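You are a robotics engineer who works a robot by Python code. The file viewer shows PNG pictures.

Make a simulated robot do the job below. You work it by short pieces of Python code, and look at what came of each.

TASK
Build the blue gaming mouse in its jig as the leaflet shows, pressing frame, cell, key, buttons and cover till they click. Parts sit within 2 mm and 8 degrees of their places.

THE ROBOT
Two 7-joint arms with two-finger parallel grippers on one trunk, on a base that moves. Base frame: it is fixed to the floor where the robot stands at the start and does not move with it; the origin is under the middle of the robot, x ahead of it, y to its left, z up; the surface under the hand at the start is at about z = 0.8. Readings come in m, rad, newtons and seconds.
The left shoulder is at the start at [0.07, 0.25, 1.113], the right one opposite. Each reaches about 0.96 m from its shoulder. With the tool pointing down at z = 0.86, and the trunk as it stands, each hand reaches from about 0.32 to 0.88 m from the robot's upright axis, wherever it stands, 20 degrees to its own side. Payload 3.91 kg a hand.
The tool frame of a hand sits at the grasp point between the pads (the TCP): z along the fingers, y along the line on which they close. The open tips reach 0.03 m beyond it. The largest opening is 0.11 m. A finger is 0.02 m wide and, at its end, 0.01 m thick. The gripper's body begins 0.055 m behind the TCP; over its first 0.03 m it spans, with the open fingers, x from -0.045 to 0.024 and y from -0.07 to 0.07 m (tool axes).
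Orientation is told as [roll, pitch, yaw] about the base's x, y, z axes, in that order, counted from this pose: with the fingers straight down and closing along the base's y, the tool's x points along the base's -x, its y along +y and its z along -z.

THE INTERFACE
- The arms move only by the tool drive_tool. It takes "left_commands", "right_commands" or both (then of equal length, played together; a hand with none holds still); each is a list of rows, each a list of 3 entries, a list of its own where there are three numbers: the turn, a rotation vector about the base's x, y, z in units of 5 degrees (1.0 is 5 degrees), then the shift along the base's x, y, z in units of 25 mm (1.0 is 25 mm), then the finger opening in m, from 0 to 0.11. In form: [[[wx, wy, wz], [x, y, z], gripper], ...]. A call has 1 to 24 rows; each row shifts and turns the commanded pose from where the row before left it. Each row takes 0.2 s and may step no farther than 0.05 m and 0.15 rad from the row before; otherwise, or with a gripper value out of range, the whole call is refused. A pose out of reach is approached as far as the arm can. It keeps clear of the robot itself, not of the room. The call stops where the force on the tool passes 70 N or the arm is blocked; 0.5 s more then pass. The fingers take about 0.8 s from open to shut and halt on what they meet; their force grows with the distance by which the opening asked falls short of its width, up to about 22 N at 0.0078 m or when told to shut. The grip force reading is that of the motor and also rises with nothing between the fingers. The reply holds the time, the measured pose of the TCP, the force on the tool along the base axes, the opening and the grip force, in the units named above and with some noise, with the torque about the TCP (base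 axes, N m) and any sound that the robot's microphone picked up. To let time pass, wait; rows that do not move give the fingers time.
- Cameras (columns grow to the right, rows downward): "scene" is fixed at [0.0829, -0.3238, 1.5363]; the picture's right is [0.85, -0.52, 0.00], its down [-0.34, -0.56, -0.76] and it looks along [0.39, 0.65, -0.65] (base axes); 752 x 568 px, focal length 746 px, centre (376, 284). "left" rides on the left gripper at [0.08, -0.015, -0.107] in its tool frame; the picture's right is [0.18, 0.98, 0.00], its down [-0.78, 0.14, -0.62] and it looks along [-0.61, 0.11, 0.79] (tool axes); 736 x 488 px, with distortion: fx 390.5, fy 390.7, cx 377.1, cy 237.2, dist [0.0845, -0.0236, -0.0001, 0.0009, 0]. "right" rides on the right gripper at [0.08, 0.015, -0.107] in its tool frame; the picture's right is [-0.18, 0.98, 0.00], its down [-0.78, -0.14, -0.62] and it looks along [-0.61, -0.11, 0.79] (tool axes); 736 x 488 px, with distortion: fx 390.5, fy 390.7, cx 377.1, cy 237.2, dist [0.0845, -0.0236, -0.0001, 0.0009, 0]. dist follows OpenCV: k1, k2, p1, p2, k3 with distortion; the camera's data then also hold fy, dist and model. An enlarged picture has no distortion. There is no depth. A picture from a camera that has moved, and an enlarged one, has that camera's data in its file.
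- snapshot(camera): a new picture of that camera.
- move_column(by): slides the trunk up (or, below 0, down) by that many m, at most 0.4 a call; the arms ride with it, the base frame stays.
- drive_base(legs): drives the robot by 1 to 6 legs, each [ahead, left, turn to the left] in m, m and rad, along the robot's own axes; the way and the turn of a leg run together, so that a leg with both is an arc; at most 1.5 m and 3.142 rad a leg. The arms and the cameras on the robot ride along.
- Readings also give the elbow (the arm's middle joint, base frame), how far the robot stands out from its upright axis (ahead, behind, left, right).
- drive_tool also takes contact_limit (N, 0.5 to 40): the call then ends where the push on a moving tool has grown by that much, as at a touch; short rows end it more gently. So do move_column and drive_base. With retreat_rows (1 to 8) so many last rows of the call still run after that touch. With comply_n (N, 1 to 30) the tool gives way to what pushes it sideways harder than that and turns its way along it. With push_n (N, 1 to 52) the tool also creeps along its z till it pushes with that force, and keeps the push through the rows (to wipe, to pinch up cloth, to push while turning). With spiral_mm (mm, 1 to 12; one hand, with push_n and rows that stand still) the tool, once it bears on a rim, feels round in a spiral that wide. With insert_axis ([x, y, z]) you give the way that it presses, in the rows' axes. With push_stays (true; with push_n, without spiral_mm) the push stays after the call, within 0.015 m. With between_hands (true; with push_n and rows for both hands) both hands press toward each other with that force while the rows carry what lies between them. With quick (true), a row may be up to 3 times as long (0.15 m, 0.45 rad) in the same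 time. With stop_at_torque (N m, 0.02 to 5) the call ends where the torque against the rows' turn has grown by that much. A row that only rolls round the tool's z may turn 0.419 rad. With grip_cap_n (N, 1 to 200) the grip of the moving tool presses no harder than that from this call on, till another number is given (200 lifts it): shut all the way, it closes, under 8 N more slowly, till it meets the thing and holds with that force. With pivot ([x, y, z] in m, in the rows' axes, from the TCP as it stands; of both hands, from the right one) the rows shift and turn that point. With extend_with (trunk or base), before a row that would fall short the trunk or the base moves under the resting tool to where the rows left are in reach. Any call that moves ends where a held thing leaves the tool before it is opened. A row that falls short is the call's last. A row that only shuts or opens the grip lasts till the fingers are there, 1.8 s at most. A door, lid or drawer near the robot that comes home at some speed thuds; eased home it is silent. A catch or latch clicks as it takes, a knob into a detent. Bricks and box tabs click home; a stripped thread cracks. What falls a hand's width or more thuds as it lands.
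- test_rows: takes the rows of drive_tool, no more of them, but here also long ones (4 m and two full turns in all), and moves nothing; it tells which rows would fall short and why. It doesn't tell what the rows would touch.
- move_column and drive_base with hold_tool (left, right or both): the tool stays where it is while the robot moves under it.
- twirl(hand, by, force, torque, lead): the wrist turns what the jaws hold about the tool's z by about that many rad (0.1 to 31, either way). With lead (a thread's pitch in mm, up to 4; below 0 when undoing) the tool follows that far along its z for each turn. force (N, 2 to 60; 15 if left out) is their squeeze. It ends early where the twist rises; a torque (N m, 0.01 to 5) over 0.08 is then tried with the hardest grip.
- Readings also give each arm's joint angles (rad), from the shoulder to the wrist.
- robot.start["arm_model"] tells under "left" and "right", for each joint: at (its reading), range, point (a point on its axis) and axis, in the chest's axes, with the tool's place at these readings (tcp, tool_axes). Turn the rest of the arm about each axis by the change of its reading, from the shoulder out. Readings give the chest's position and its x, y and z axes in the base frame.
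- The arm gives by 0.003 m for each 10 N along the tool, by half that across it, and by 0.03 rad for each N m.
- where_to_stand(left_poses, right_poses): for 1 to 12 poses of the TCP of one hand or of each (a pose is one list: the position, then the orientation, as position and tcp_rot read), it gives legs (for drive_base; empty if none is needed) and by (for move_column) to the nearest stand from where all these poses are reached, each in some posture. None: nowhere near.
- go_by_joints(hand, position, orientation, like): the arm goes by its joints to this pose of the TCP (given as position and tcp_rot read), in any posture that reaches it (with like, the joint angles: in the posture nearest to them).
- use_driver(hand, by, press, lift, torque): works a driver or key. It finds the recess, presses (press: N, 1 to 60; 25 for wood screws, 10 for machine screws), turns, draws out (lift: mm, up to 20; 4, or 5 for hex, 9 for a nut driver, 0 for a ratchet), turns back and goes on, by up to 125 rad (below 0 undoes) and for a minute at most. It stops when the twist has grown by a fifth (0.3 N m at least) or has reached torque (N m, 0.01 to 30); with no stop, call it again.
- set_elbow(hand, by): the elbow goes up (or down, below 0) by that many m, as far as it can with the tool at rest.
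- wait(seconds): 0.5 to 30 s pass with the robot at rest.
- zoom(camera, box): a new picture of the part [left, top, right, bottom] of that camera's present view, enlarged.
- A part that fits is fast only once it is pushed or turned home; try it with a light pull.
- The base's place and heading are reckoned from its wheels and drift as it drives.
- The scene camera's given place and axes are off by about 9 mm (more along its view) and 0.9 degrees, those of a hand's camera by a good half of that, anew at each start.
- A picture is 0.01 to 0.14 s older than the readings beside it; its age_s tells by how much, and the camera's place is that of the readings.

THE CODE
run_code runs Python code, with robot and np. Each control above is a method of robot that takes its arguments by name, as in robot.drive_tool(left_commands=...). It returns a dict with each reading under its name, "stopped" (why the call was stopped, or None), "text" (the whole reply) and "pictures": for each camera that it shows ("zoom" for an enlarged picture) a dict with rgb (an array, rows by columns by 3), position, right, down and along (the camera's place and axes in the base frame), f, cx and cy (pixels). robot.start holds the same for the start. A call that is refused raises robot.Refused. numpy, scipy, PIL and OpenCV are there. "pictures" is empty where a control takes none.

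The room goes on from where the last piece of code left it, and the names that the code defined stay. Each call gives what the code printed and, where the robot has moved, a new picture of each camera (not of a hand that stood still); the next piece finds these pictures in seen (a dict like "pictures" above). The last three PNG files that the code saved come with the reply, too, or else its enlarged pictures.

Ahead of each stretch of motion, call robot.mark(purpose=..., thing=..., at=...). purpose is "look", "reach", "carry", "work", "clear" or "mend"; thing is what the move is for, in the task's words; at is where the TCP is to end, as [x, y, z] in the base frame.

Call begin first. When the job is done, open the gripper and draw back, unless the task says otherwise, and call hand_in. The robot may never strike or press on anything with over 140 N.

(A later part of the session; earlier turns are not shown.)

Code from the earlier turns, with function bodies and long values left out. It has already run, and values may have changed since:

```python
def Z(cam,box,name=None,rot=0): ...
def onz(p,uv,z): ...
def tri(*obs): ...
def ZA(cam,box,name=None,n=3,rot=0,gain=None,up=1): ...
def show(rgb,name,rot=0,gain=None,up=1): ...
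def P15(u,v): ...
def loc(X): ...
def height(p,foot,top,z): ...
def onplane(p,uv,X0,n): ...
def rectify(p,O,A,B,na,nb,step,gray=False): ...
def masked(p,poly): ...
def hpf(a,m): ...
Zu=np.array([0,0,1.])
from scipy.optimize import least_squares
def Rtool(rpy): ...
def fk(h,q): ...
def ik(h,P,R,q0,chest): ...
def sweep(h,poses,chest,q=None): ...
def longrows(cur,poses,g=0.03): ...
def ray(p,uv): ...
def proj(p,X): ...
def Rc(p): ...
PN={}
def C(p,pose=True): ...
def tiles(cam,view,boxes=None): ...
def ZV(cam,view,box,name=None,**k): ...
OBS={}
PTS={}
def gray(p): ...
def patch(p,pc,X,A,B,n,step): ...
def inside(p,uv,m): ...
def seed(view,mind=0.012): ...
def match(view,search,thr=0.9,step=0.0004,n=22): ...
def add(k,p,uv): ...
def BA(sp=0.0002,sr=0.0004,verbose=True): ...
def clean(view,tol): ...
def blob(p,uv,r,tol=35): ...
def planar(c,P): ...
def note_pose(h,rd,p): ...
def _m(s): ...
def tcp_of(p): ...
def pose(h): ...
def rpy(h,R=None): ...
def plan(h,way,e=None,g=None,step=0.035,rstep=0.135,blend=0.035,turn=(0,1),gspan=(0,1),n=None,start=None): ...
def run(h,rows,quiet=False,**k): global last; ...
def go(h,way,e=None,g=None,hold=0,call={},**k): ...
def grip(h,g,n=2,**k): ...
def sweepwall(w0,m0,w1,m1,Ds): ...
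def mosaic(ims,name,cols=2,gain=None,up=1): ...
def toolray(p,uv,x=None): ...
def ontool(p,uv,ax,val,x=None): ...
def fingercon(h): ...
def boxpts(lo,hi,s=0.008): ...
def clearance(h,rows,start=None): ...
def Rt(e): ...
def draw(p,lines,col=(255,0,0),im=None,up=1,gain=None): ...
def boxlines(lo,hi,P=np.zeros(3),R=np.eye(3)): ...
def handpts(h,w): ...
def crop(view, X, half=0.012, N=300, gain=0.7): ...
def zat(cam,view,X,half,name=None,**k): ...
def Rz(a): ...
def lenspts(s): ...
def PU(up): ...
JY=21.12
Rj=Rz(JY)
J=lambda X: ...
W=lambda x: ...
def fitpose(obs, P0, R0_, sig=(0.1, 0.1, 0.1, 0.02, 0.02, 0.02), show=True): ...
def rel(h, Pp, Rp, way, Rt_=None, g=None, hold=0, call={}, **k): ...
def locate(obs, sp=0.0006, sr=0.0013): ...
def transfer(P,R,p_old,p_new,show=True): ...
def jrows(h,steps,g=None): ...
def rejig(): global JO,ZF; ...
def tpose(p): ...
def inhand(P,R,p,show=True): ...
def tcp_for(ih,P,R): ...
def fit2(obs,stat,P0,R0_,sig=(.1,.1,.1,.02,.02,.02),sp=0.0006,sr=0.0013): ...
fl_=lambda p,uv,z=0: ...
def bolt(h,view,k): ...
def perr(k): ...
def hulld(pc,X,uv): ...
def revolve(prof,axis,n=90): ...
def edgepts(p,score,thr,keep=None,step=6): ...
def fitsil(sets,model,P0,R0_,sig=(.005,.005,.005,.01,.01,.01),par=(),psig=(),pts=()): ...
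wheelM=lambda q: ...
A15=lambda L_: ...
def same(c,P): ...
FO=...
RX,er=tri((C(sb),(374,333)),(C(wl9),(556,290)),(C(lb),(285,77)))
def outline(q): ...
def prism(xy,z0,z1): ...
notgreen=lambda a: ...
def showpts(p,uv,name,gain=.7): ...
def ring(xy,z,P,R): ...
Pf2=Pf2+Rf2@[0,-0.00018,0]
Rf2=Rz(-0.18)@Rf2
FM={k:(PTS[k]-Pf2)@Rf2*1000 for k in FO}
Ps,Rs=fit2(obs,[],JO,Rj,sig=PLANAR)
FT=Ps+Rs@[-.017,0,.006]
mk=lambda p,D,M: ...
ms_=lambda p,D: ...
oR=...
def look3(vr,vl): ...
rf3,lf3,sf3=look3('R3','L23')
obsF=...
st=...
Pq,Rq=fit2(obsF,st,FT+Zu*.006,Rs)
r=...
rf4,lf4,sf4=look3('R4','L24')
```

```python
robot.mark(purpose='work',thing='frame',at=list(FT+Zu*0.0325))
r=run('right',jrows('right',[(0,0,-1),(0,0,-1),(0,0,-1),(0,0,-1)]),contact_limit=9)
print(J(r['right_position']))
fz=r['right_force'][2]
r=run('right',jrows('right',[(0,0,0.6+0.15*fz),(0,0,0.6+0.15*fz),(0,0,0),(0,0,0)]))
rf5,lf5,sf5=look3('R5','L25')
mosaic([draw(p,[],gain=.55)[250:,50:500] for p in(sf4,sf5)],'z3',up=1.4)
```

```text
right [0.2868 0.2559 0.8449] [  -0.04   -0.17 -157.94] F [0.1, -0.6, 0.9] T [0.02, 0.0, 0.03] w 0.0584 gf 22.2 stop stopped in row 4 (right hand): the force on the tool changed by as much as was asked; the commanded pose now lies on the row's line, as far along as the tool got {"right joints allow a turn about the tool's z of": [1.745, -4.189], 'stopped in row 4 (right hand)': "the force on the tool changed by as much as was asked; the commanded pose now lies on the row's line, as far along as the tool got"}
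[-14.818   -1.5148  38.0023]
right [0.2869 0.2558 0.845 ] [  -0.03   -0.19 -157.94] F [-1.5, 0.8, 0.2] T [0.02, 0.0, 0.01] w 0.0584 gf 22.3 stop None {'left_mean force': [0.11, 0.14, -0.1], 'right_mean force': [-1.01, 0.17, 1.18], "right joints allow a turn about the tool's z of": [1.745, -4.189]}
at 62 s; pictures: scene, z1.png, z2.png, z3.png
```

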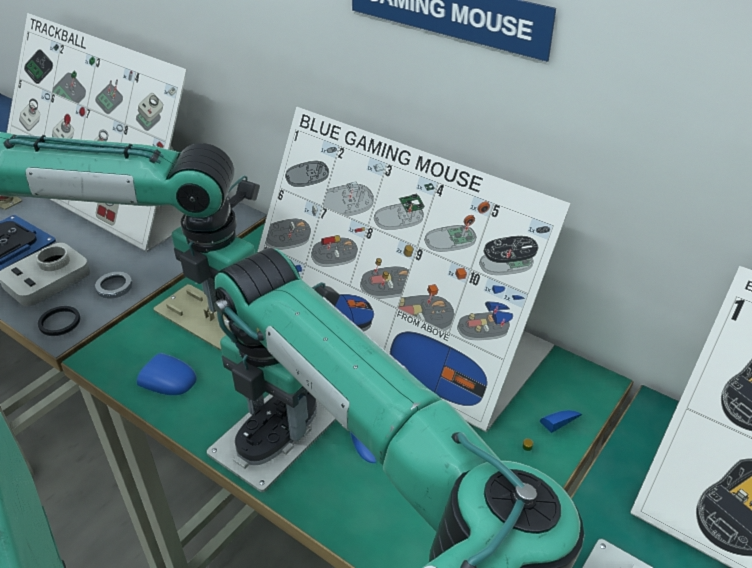

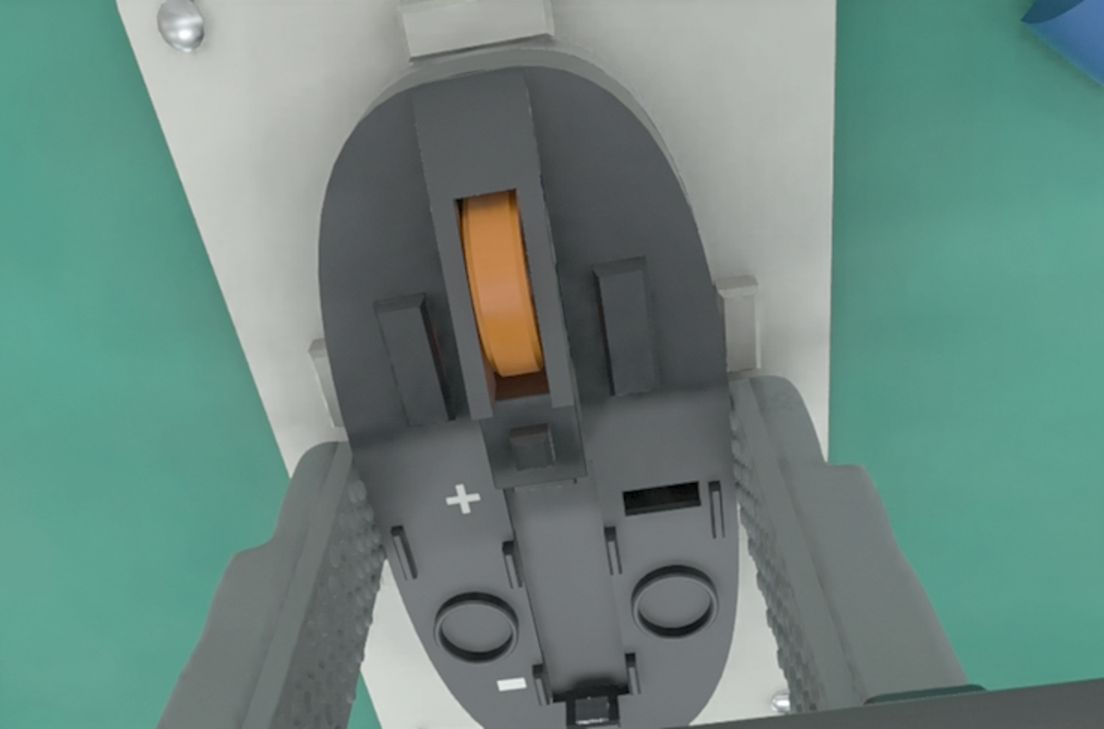

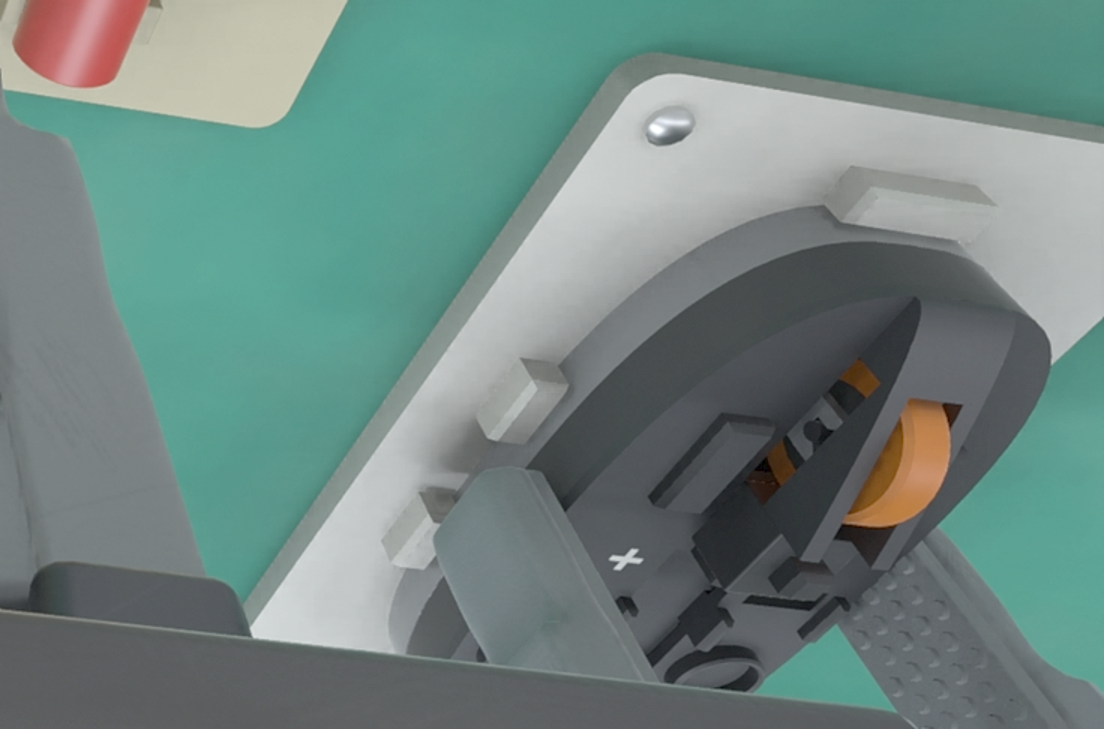

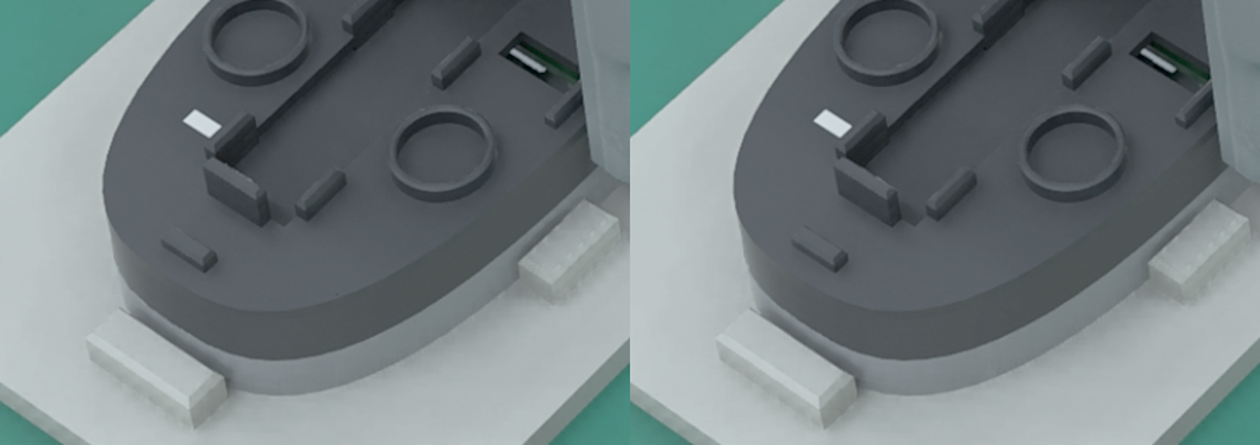

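```python
r=run('right',jrows('right',[(0,0,0.8),(0,0,0.7)]))
sf6=ZV('scene','S',[215,380,335,471],None,n=3);lf6=ZV('left','L25b',[530,200,736,400],None,n=1)
mosaic([draw(p,[],gain=.55)[250:,50:500] for p in(sf5,sf6)]+[draw(p,[],gain=.55)[80:398,270:720] for p in(lf5,lf6)],'z3',up=1.4)
```

```text
right [0.2865 0.2549 0.8477] [   0.06   -0.25 -158.02] F [-0.1, 0.3, -0.7] T [0.0, 0.0, -0.02] w 0.0584 gf 22.3 stop None {"right joints allow a turn about the tool's z of": [1.745, -4.189]}
at 62 s; pictures: scene, z3.png
```

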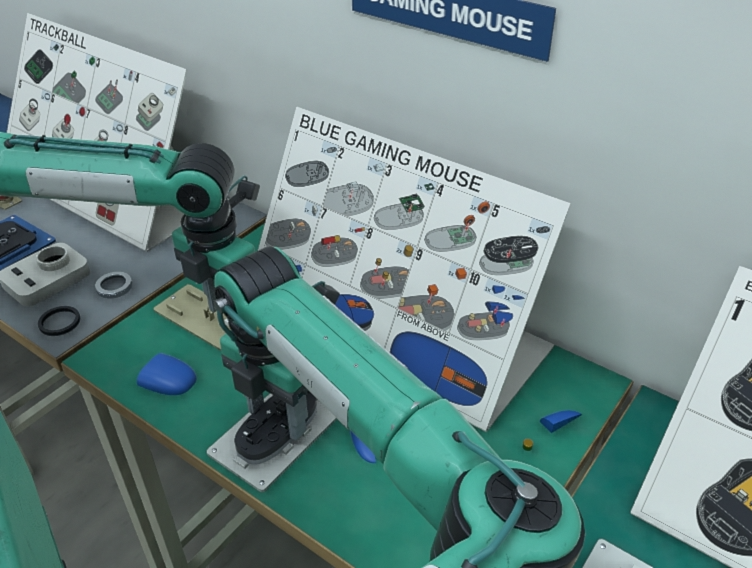

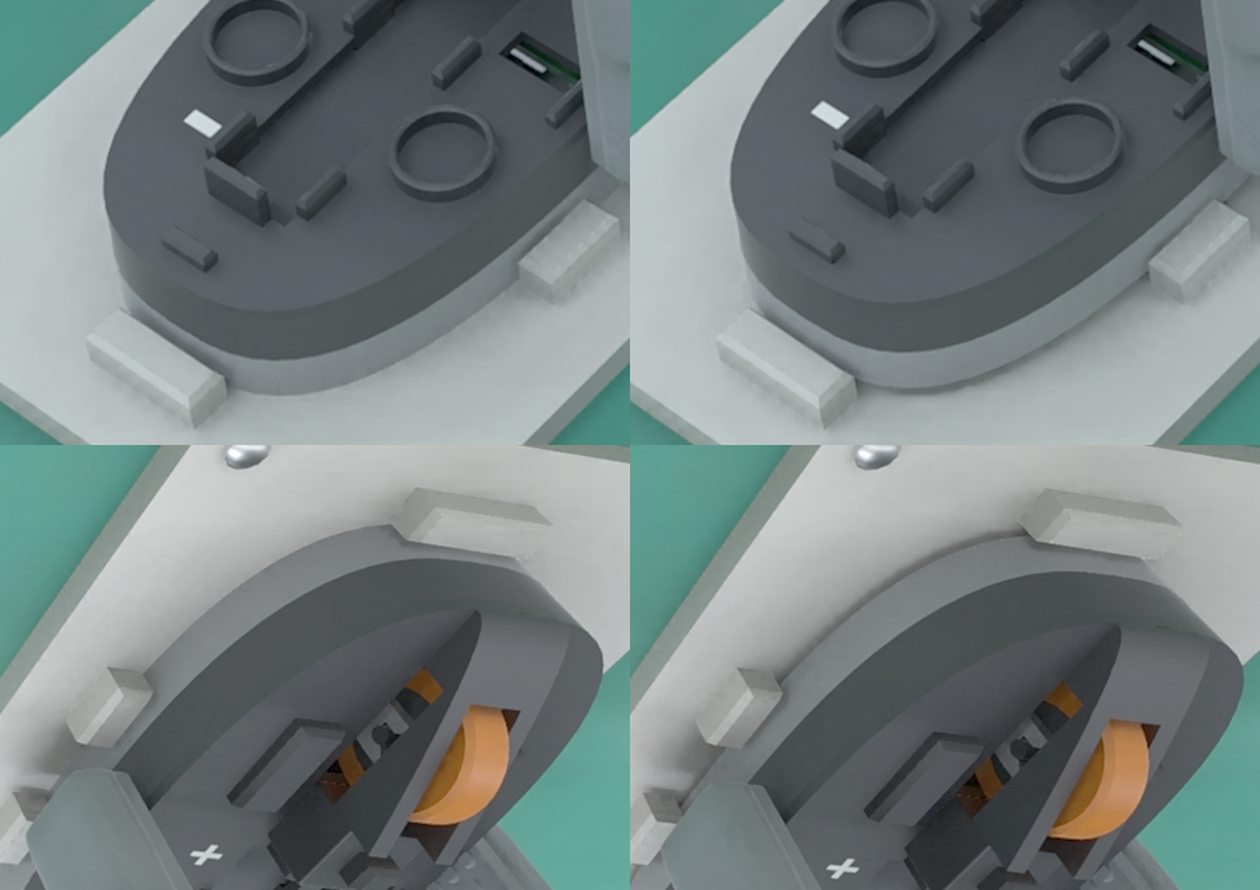

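```python
r=run('right',jrows('right',[(0,0,-0.9),(0,0,-0.9)]))
W2=PTS['w2'].copy();W1=PTS['w1'].copy();eW=[0,0,JY+0.7-90]
T=W2+Zu*0.045
robot.mark(purpose='clear',thing='frame',at=list(T))
r=grip('right',0.068,n=1)
P=pose('right')[0];way=[P+Zu*0.055,[T[0],T[1],P[2]+0.05],T]
cle=clearance('right',plan('right',way+[T-Zu*.022],eW,0.026,turn=(0.15,.8),gspan=(.2,.7)));print(cle);assert cle[0]>8
r=go('right',way,eW,0.026,turn=(0.15,.85),gspan=(.2,.7),blend=0.025)
sm1=ZV('scene','S',[222,385,327,464],'z1',n=4,up=1.5,gain=.55)
lm1=ZV('left','L26',[530,200,736,400],'z2',n=2,up=1.5,gain=.6)
srx=zat('scene','S',RX-Zu*.004,0.03,'z3',up=1.5)
rx1=zat('left','L26',RX-Zu*.004,0.03,None,n=2)
```

```text
right [0.2872 0.2563 0.846 ] [  -0.09   -0.29 -158.07] F [0.0, -0.9, -0.9] T [-0.03, 0.01, -0.01] w 0.0584 gf 21.7 stop None {"right joints allow a turn about the tool's z of": [1.745, -4.189]}
right [0.2875 0.2559 0.8459] [  -0.05   -0.37 -158.09] F [0.1, 0.9, -0.2] T [-0.03, 0.0, 0.02] w 0.0685 gf 0.1 stop None {'left_mean force': [0.06, -0.27, 0.03], 'right_mean force': [-0.01, -0.1, -0.51], "right joints allow a turn about the tool's z of": [1.745, -4.189]}
[ 13.2 130.8   4.1]
right [0.5332 0.0638 0.8544] [ -0.32   0.26 -68.27] F [-0.1, -0.6, 0.4] T [0.02, 0.01, 0.0] w 0.0258 gf 0.0 stop None {"right joints allow a turn about the tool's z of": [3.84, -2.094]}
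at 67 s; pictures: scene, right, z1.png, z2.png, z3.png
```

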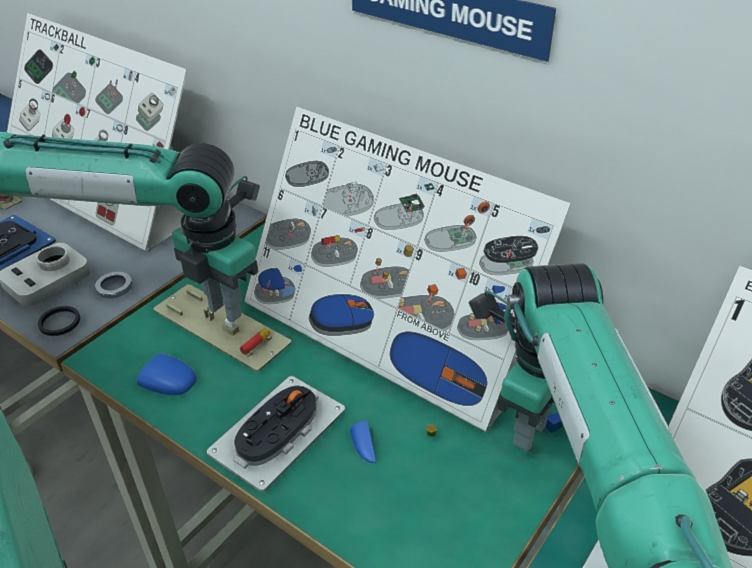

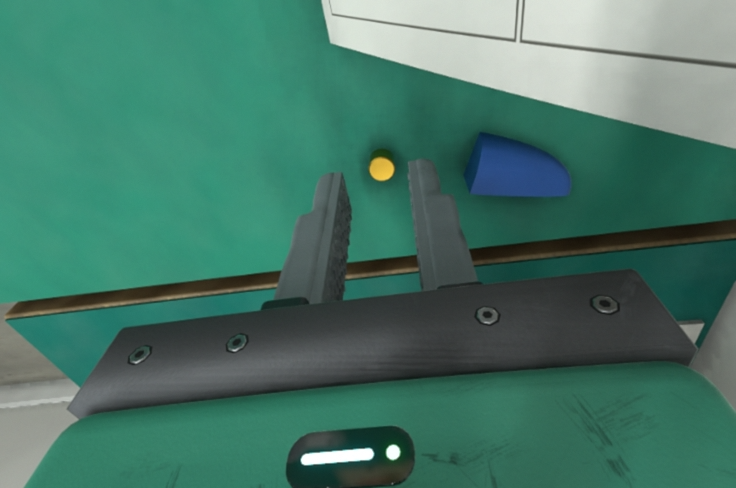

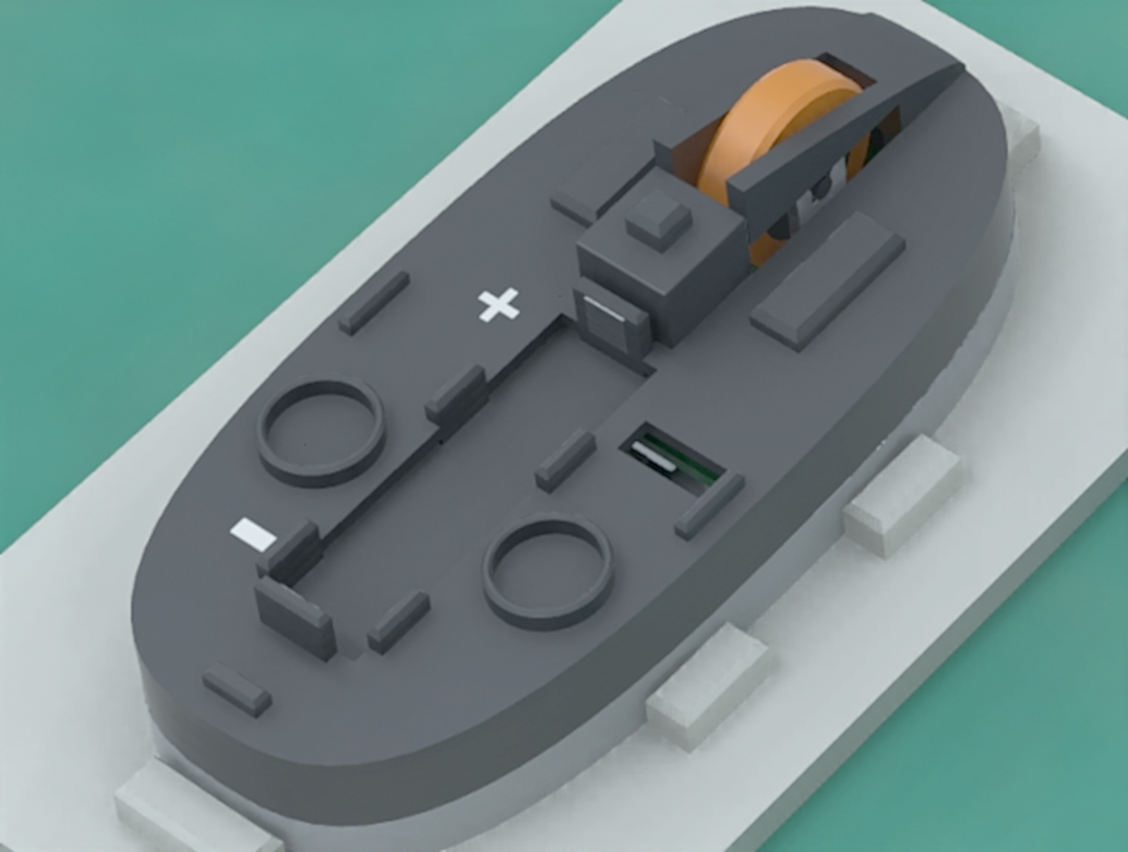

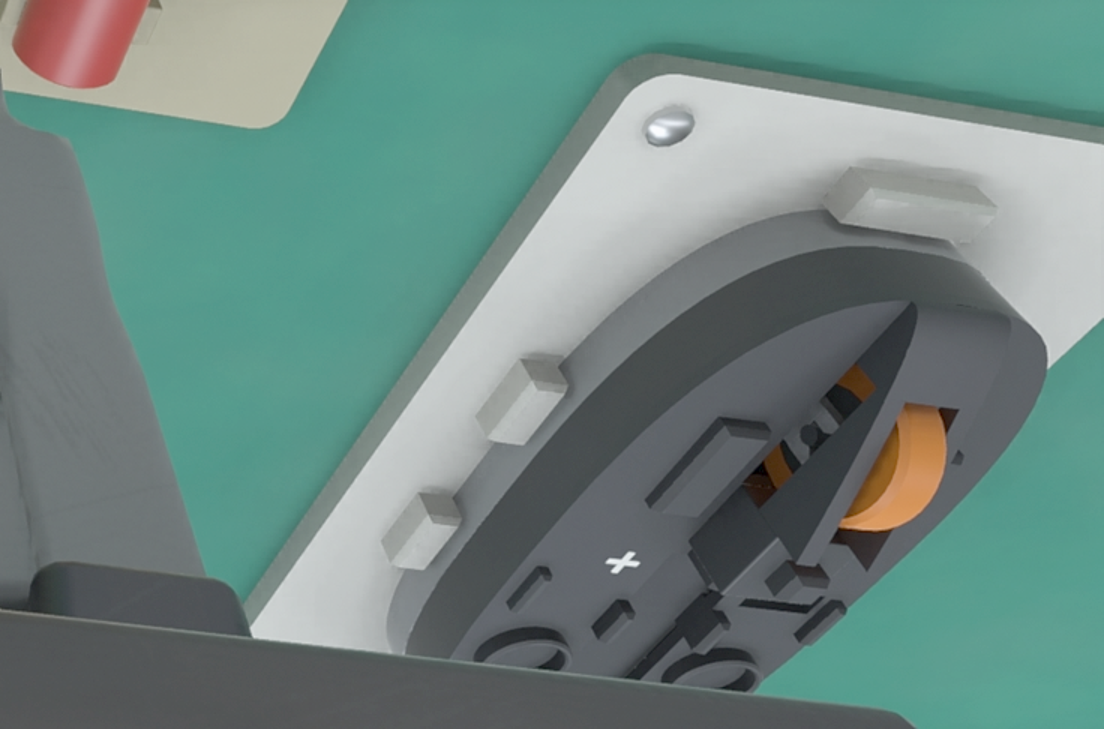

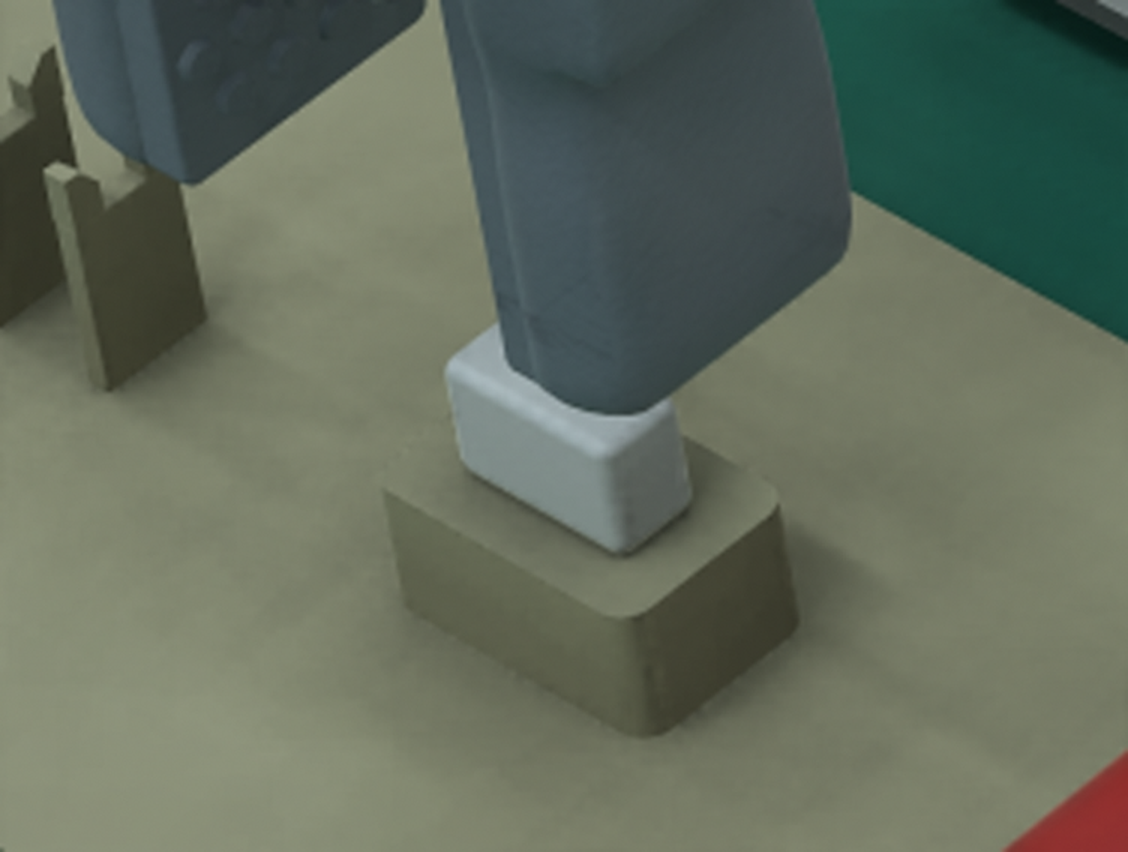

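```python
rw1=ZV('right','R6',[330,90,600,269],None,n=3);tiles('right','R6',[[300,0,736,200]])
oS=dict(plus=(498,305),minus=(253,535),ringL=(321,426),ringR=(548,566),slIR=(617,445),slIF=(645,421),slOF=(729,469),wwL=(827,52),wwR=(879,82),padR=(906,246))
obsF=mk(sm1,oS,FM)+mk(lm1,dict(padL=(720,416),plus=(622,562),wwL=(905,404),wwR=(959,409)),FM)
Pm,Rm=fit2(obsF,ms_(lm1,dict(boltFL=(669,126),blkNR=(976,186))),FT,Rs,sig=(1e-3,1e-3,.1,.005,.005,2e-4))
F_=lambda X:np.round((np.array(X)-Pm)@Rm*1000,2)
FW=lambda x:Pm+np.array(x,float)@Rm.T/1000
ZD=Pm[2]+0.0112;cs=C(sm1)
for n,uv in dict(slIR=(617,445),slIF=(645,421),slOF=(729,469),trFL=(561,312),trFR=(657,369),trRR=(355,661),padRo=(797,351),padRi=(751,324),padRf=(906,246),padLo=(552,205),padLi=(594,229)).items(): print(n,F_(onz(cs,P15(*uv),ZD)))
for n,(a,b) in dict(clipR=((549,493),(545,470)),clipRf=((595,448),(589,432)),clipRr=((381,654),(376,632)),tabR=((686,537),(683,522)),tabRf=((745,484),(741,473)),tower=((671,346),(663,296)),towerL=((585,295),(578,245)),plateF=((641,359),(636,318)),plateB=((329,659),(319,618)),tabB=((255,717),(253,699)),tabBl=((204,685),(204,670))).items(): print(n,F_(height(cs,P15(*a),P15(*b),ZD)))
def rbox(q):
    hx,hy,H,r=q;dirs=np.array([[np.cos(a)*np.cos(b),np.sin(a)*np.cos(b),np.sin(b)] for a in np.arange(0.01,6.28,np.pi/8) for b in np.linspace(-1.57,1.57,8)])
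    return np.vstack([np.array([sx*(hx-r),sy*(hy-r),z])+r*dirs for sx in(-1,1) for sy in(-1,1) for z in(-r,-H+r)])
Prx,Rrx=fitsil([(rx1,A15([(453,256),(560,273),(675,293),(690,305),(694,370),(677,450),(663,465),(550,447),(432,429),(418,410),(424,330),(436,272)])),(srx,A15([(444,375),(455,352),(490,327),(461,462),(540,511),(622,555),(660,535),(692,500),(678,425)]))],rbox,RX,Rj,sig=(.005,.005,.05,.005,.005,.005),par=[3.5,7.2,8,1],psig=[1,1,1,.3]);RXP=fitsil.par
```

```text
fit J [-17.26  -0.32   6.37] rpy [-0.09 -0.17  0.98] res [0.28 0.38 0.28 0.59 0.2  0.3  0.45 0.12 0.26 0.5  0.43 0.18 0.25 0.22 0.07 0.12] {'L26': array([-0.3, -0.6, -0.5, -0.1,  0.9,  1. ])}
slIR [ -6.49 -11.06  11.2 ]
slIF [ -1.98 -11.36  11.19]
slOF [ -1.7  -23.86  11.17]
trFL [ 4.58  7.41 11.2 ]
trFR [ 4.62 -7.4  11.18]
trRR [-46.62  -7.51  11.32]
padRo [ 16.06 -18.92  11.12]
padRi [ 16.04 -11.9   11.14]
padRf [ 35.59 -19.06  11.07]
padLo [16.22 19.22 11.18]
padLi [16.31 12.69 11.17]
clipR [-16.26  -9.31  15.33]
clipRf [-8.58 -9.01 14.16]
clipRr [-44.29  -9.16  15.27]
tabR [-12.02 -26.22  13.89]
tabRf [ -2.49 -26.58  13.19]
tower [ 8.07 -6.38 20.05]
towerL [ 8.18  6.8  20.03]
plateF [ 4.75 -4.96 18.42]
plateB [-48.28  -4.79  18.7 ]
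tabB [-58.62  -3.81  14.51]
tabBl [-58.57   3.79  13.92]
sil J [ 77.15 177.74  16.31] rpy [-0.02 -0.03  0.47] par [3.17 7.04 9.14 0.89] n 21 med/max [0.04 0.25]
at 67 s; pictures: 674_zoom.png, 675_zoom.png, 676_zoom.png
```

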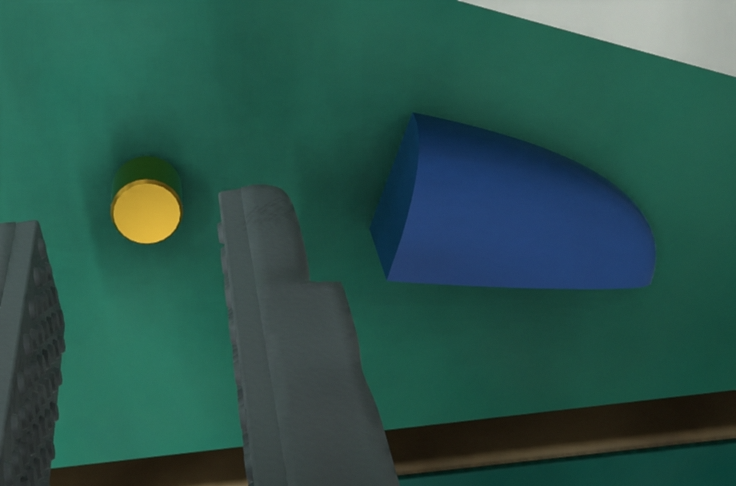

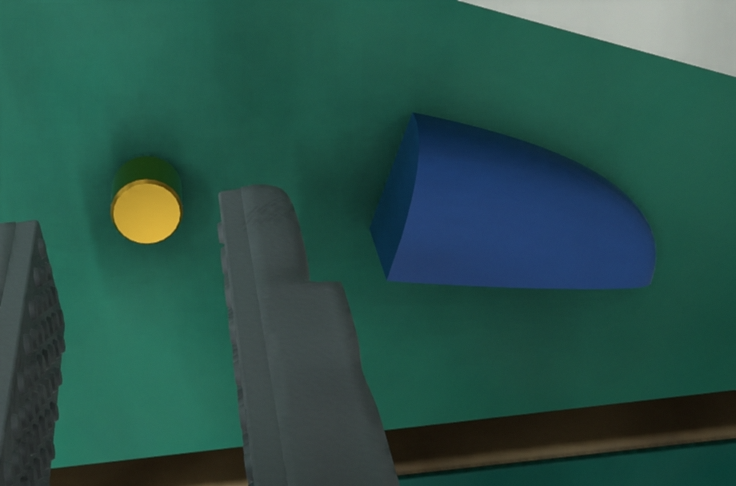

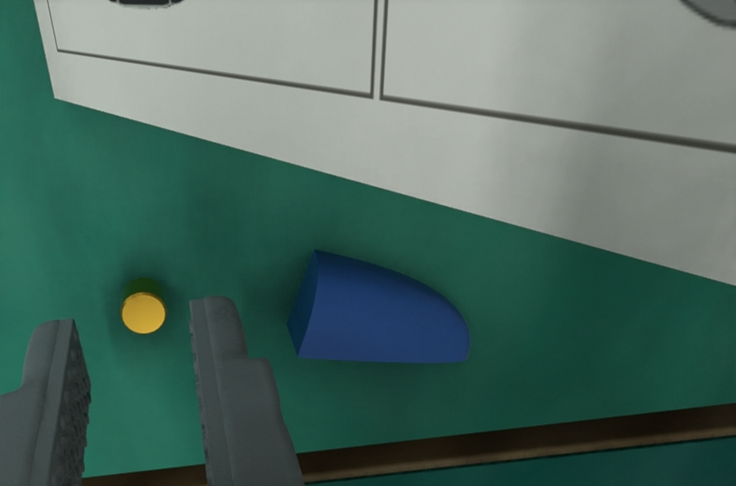

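```python
def refineFM(groups):
    for k in list(FM):
        A=np.zeros((3,3));b=np.zeros(3)
        for P,R,D in groups:
            for p,uv in D.get(k,[]):
                o,dd=ray(C(p),uv);o=(o-P)@R*1000;dd=dd@R;M=np.eye(3)-np.outer(dd,dd);A+=M;b+=M@o
        FM[k]=np.linalg.solve(A,b)
oL=dict(padL=(720,416),plus=(622,562),wwL=(905,404),wwR=(959,409))
for it in range(2):
    D2={}
    for p,D in((sm1,oS),(lm1,oL)):
        for k,uv in D.items(): D2.setdefault(k,[]).append((p,P15(*uv)))
    refineFM([(Pf2,Rf2,{k:list(OBS[k].values()) for k in FO}),(Pm,Rm,D2)])
    Pm,Rm=fit2(mk(sm1,oS,FM)+mk(lm1,oL,FM),ms_(lm1,dict(boltFL=(669,126),blkNR=(976,186))),FT,Rs,sig=(1e-3,1e-3,.1,.005,.005,2e-4))
print({k:np.round(v,2).tolist() for k,v in FM.items()})
Pg=Prx+Rj@[-0.003,0,0.03-0.0041];e=[0,0,JY+0.4-180]
robot.mark(purpose='reach',thing='receiver',at=list(Pg))
r=go('left',[Pg+Zu*.008,Pg],e,0.021,start=tpose(rx1))
r=grip('left',0.0,grip_cap_n=12)
rx2=zat('left','L27',RX-Zu*.004,0.03,'z3',n=1)
assert 0.012<r['left_gripper_width']<0.016
SL=np.mean([FM[k] for k in('slIR','slIF','slOF','slOR')],0);SL[2]=11.1;print(SL)
RT_=FW(SL+[0,0,RXP[2]])
robot.mark(purpose='carry',thing='receiver',at=list(RT_+Pg-Prx))
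r=rel('left',Prx,Rz(JY+.4),[Prx+Zu*0.05,RT_+Zu*0.04,RT_+Zu*0.017],Rz(JY+0.98),blend=0.022)
rx3=zat('left','L28',FW(SL+[0,0,8]),0.035,'z1',n=2,up=1.5,gain=.7)
sx3=zat('scene','S',FW(SL+[0,0,8]),0.035,'z2',up=1.5,gain=.6)
```

```text
fit J [-17.3   -0.34   6.4 ] rpy [-0.04 -0.07  0.9 ] res [0.15 0.15 0.12 0.1  0.08 0.11 0.17 0.06 0.1  0.2  0.27 0.12 0.19 0.12 0.1  0.07] {'L26': array([-0.2, -0.7, -0.2, -0.2,  0.8,  0.8])}
fit J [-17.31  -0.34   6.4 ] rpy [-0.03 -0.05  0.86] res [0.14 0.12 0.09 0.09 0.08 0.11 0.17 0.04 0.08 0.17 0.25 0.13 0.19 0.1  0.1  0.06] {'L26': array([-0.1, -0.7, -0.1, -0.2,  0.8,  0.8])}
{'plus': [1.22, 14.1, 11.24], 'minus': [-40.11, 14.09, 11.23], 'wwR': [49.05, -4.06, 17.9], 'wwL': [49.05, 3.96, 18.0], 'slOF': [-1.78, -23.76, 11.16], 'slOR': [-6.57, -23.59, 11.05], 'slIR': [-6.43, -11.12, 11.16], 'slIF': [-1.82, -11.3, 10.93], 'ringR': [-25.02, -17.45, 13.15], 'ringL': [-25.07, 17.38, 13.1], 'peg': [15.47, -0.06, 25.47], 'padL': [35.36, 19.14, 11.25], 'padR': [35.39, -19.06, 11.26], 'trRR': [-46.19, -7.31, 11.32], 'trRL': [-46.37, 7.28, 11.04]}
left [0.308  0.4541 0.8489] [  -0.13   -0.02 -158.79] F [0.7, 0.0, 0.1] T [0.02, -0.03, -0.01] w 0.0207 gf 0.1 stop None {"left joints allow a turn about the tool's z of": [0.698, -5.061]}
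left [0.3079 0.4532 0.8476] [  -0.43    0.02 -158.63] F [-0.3, -0.4, 1.1] T [0.0, 0.07, -0.02] w 0.0133 gf 10.8 stop None {'left_mean force': [-0.17, -0.22, -0.03], 'right_mean force': [0.01, 0.17, 0.04], "left joints allow a turn about the tool's z of": [0.698, -5.061]}
[ -4.1504 -17.4429  11.1   ]
left [0.2866 0.2366 0.8771] [  -0.27    0.06 -158.14] F [0.8, -0.3, 0.2] T [-0.02, 0.01, 0.02] w 0.0133 gf 11.2 stop None {"left joints allow a turn about the tool's z of": [1.396, -4.538]}
at 72 s; pictures: scene, left, z3.png, z1.png, z2.png
```

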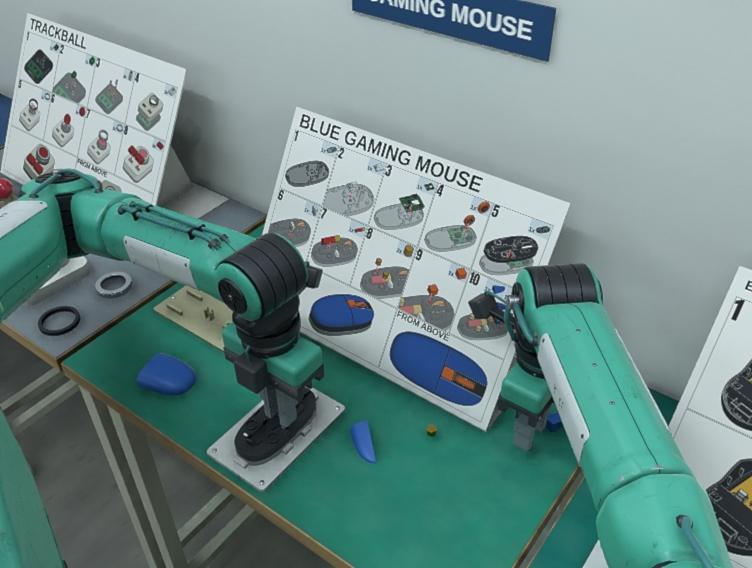

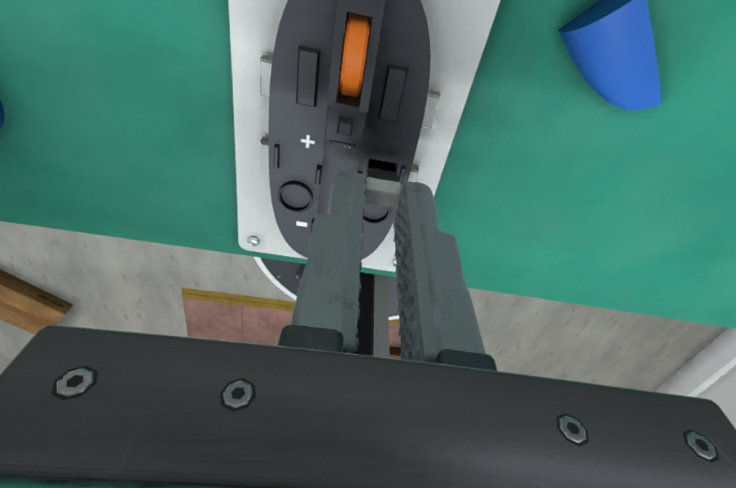

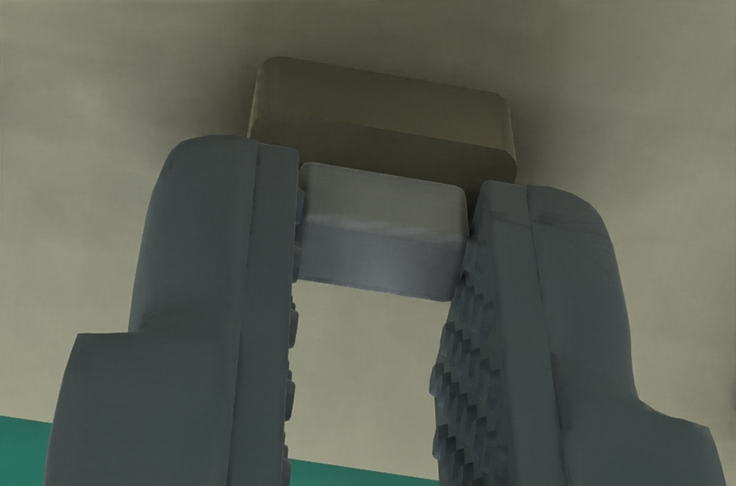

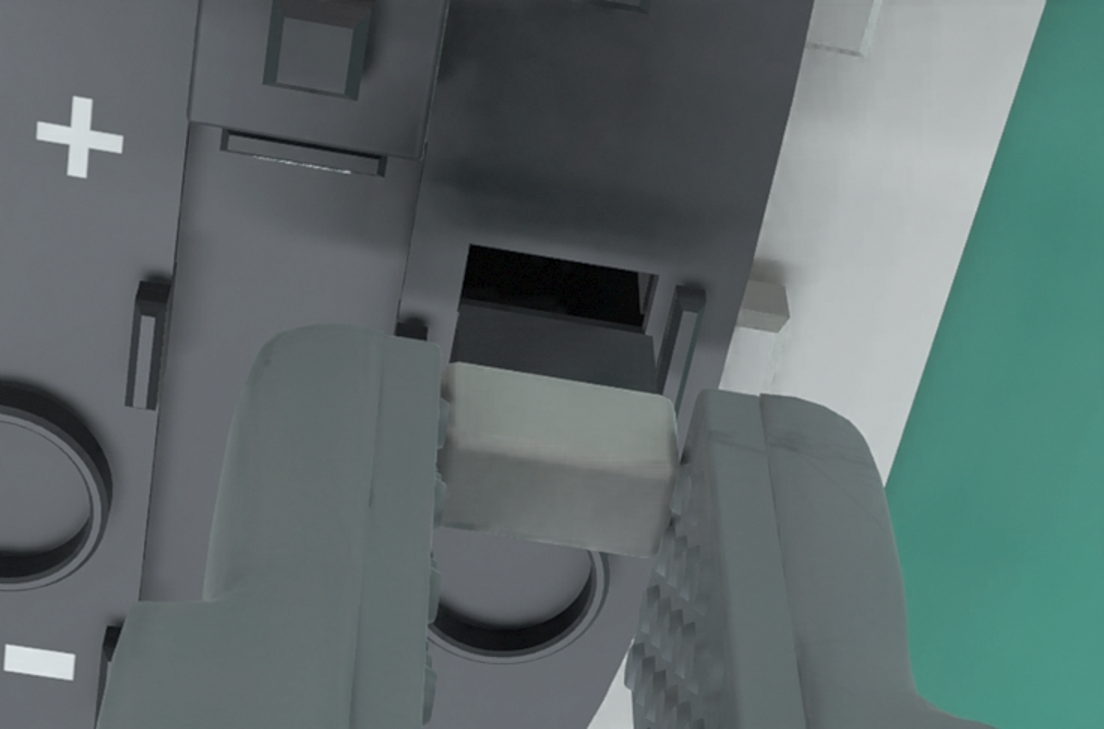

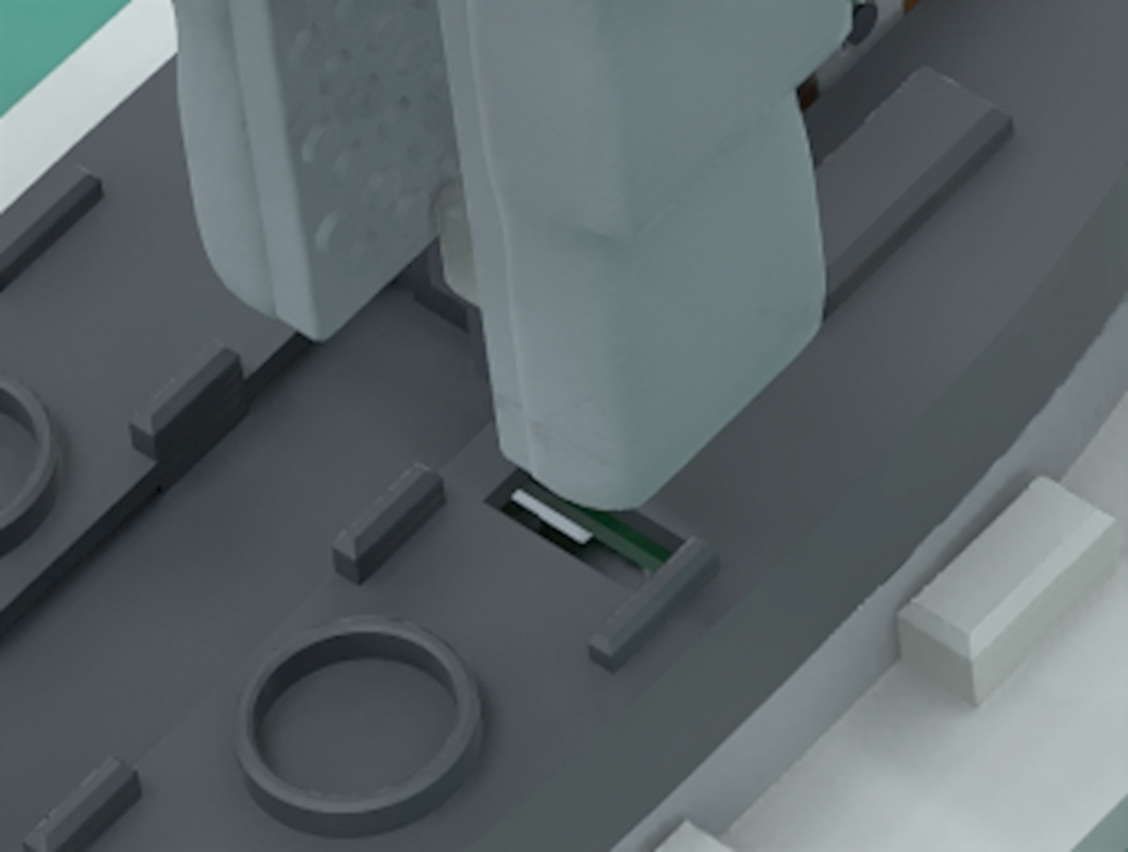

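```python
def locate(obs,tool=(),sp=0.0006,sr=0.0013):
    p0=obs[0][0];v=p0['view'];pri=np.array([sr]*3+[sp]*3);tr=[(ray(C(p),uv),np.array(m)/1000) for p,uv,m in tool]
    def f(x):
        PN[v]=x;e=[]
        for p,uv,X in obs:
            o,dd=ray(C(p),uv);e.append(np.cross((PTS[X] if isinstance(X,str) else X)-o,dd)/1e-4)
        T,RT=tpose(p0)
        for (o,dd),m in tr: e.append(np.cross(T+RT@m-o,dd)/3e-4)
        return np.concatenate(e+[x/pri])
    s=least_squares(f,np.zeros(6),x_scale=pri);PN[v]=s.x;print(v,np.round(s.x*1000,2),'res',np.round(np.linalg.norm(s.fun[:-6].reshape(-1,3),axis=1)*np.r_[[.1]*len(obs),[.3]*len(tr)],2))
fo=lambda p,D:[(p,P15(*uv),FW(FM[k])) for k,uv in D.items()]
rx3w=ZV('left','L28',[200,0,560,238],'z1',n=2,up=1.5,gain=.6)
locate(fo(rx3,dict(plus=(80,137),minus=(40,662),slIF=(470,244),slOF=(659,275))),tool=[(sx3,P15(320,343),(-9.7,-7.3,30)),(sx3,P15(499,458),(-9.7,7.3,30))])
silL=A15([(460,363),(560,378),(662,395),(673,406),(679,455),(658,545),(645,556),(550,542),(450,528)])
Pr,Rr=fitsil([(rx3,silL),(sx3,A15([(439,230),(443,275),(455,290),(478,304)]))],rbox,RT_+Zu*.017,Rz(JY+.98),sig=(.01,.02,.005,.002,.002,.002),par=RXP,psig=[.01]*4);ihr=inhand(Pr,Rr,rx3)
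print(F_(Pr),[np.round((onplane(C(rx3),P15(*uv),Pr+Rr@[.002,0,0],Rr[:,0])-Pr)@Rr*1000,2) for uv in[(459,308),(654,335)]])
print([F_(onz(C(rx3),P15(*uv),ZD)) for uv in[(470,244),(659,275),(645,333)]],F_(onz(C(sx3),P15(483,502),ZD)))
```

```text
L28 [-0.1  -0.19  1.07 -0.13  0.68  0.4 ] res [0.03 0.16 0.05 0.14 0.23 0.09]
sil J [-19.92 -16.93  44.97] rpy [0.21 0.33 1.  ] par [3.17 7.04 9.14 0.89] n 13 med/max [0.03 0.18]
in hand [ 3.82 -0.18 25.3 ] [  -0.02    0.39 -179.69]
[ -2.83 -16.56  38.56] [array([  2.  ,   5.79, -17.28]), array([  2.  ,  -6.43, -17.82])]
[array([ -1.66, -11.25,  11.17]), array([ -1.63, -23.73,  11.16]), array([ -5.95, -23.71,  11.17])] [ -6.89 -11.42  11.18]
at 72 s; pictures: z1.png
```

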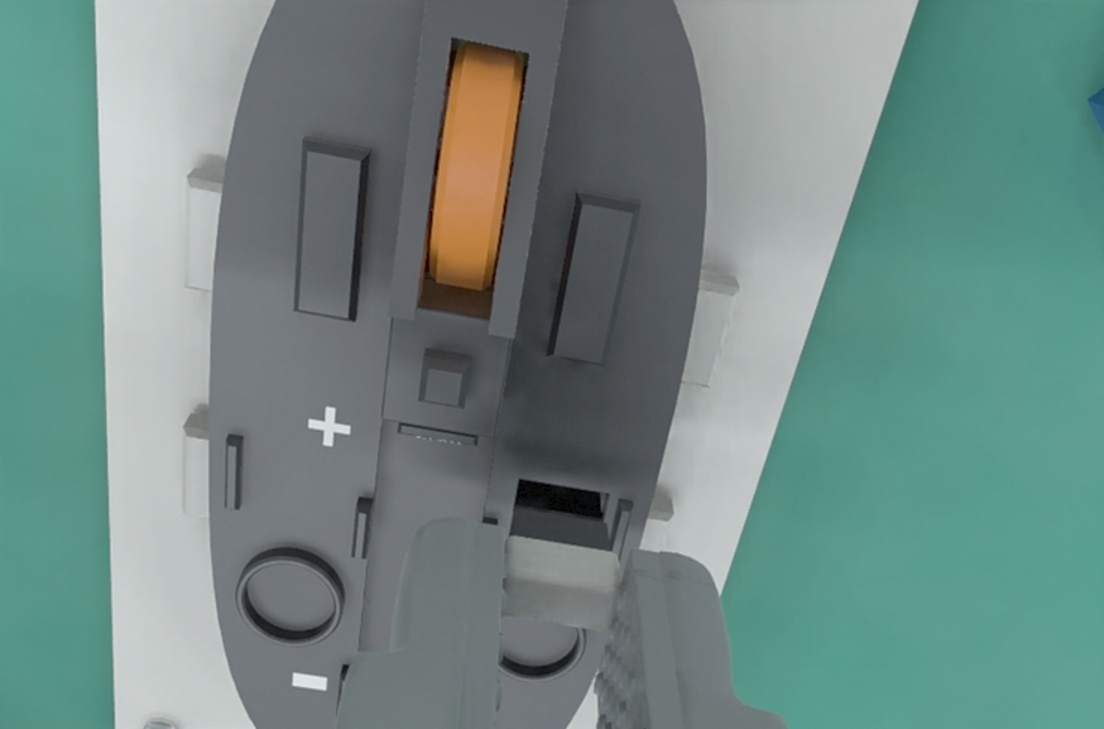

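```python
r=run('left',jrows('left',[(-0.8,-0.45,-2.8),(-0.57,-0.3,-3.2),(0,0,-2.5)]))
rx4=zat('left','L29',FW(SL+[0,3,3]),0.035,'z1',n=2,up=1.5,gain=.6)
sx4=zat('scene','S',FW(SL+[0,0,8]),0.03,'z2',up=1.5,gain=.6)
```

```text
left [0.2847 0.2351 0.8682] [  -0.26    0.01 -158.2 ] F [0.6, 0.0, 0.2] T [0.0, 0.01, 0.0] w 0.0133 gf 10.5 stop None {"left joints allow a turn about the tool's z of": [1.396, -4.538]}
at 73 s; pictures: scene, left, z1.png, z2.png
```

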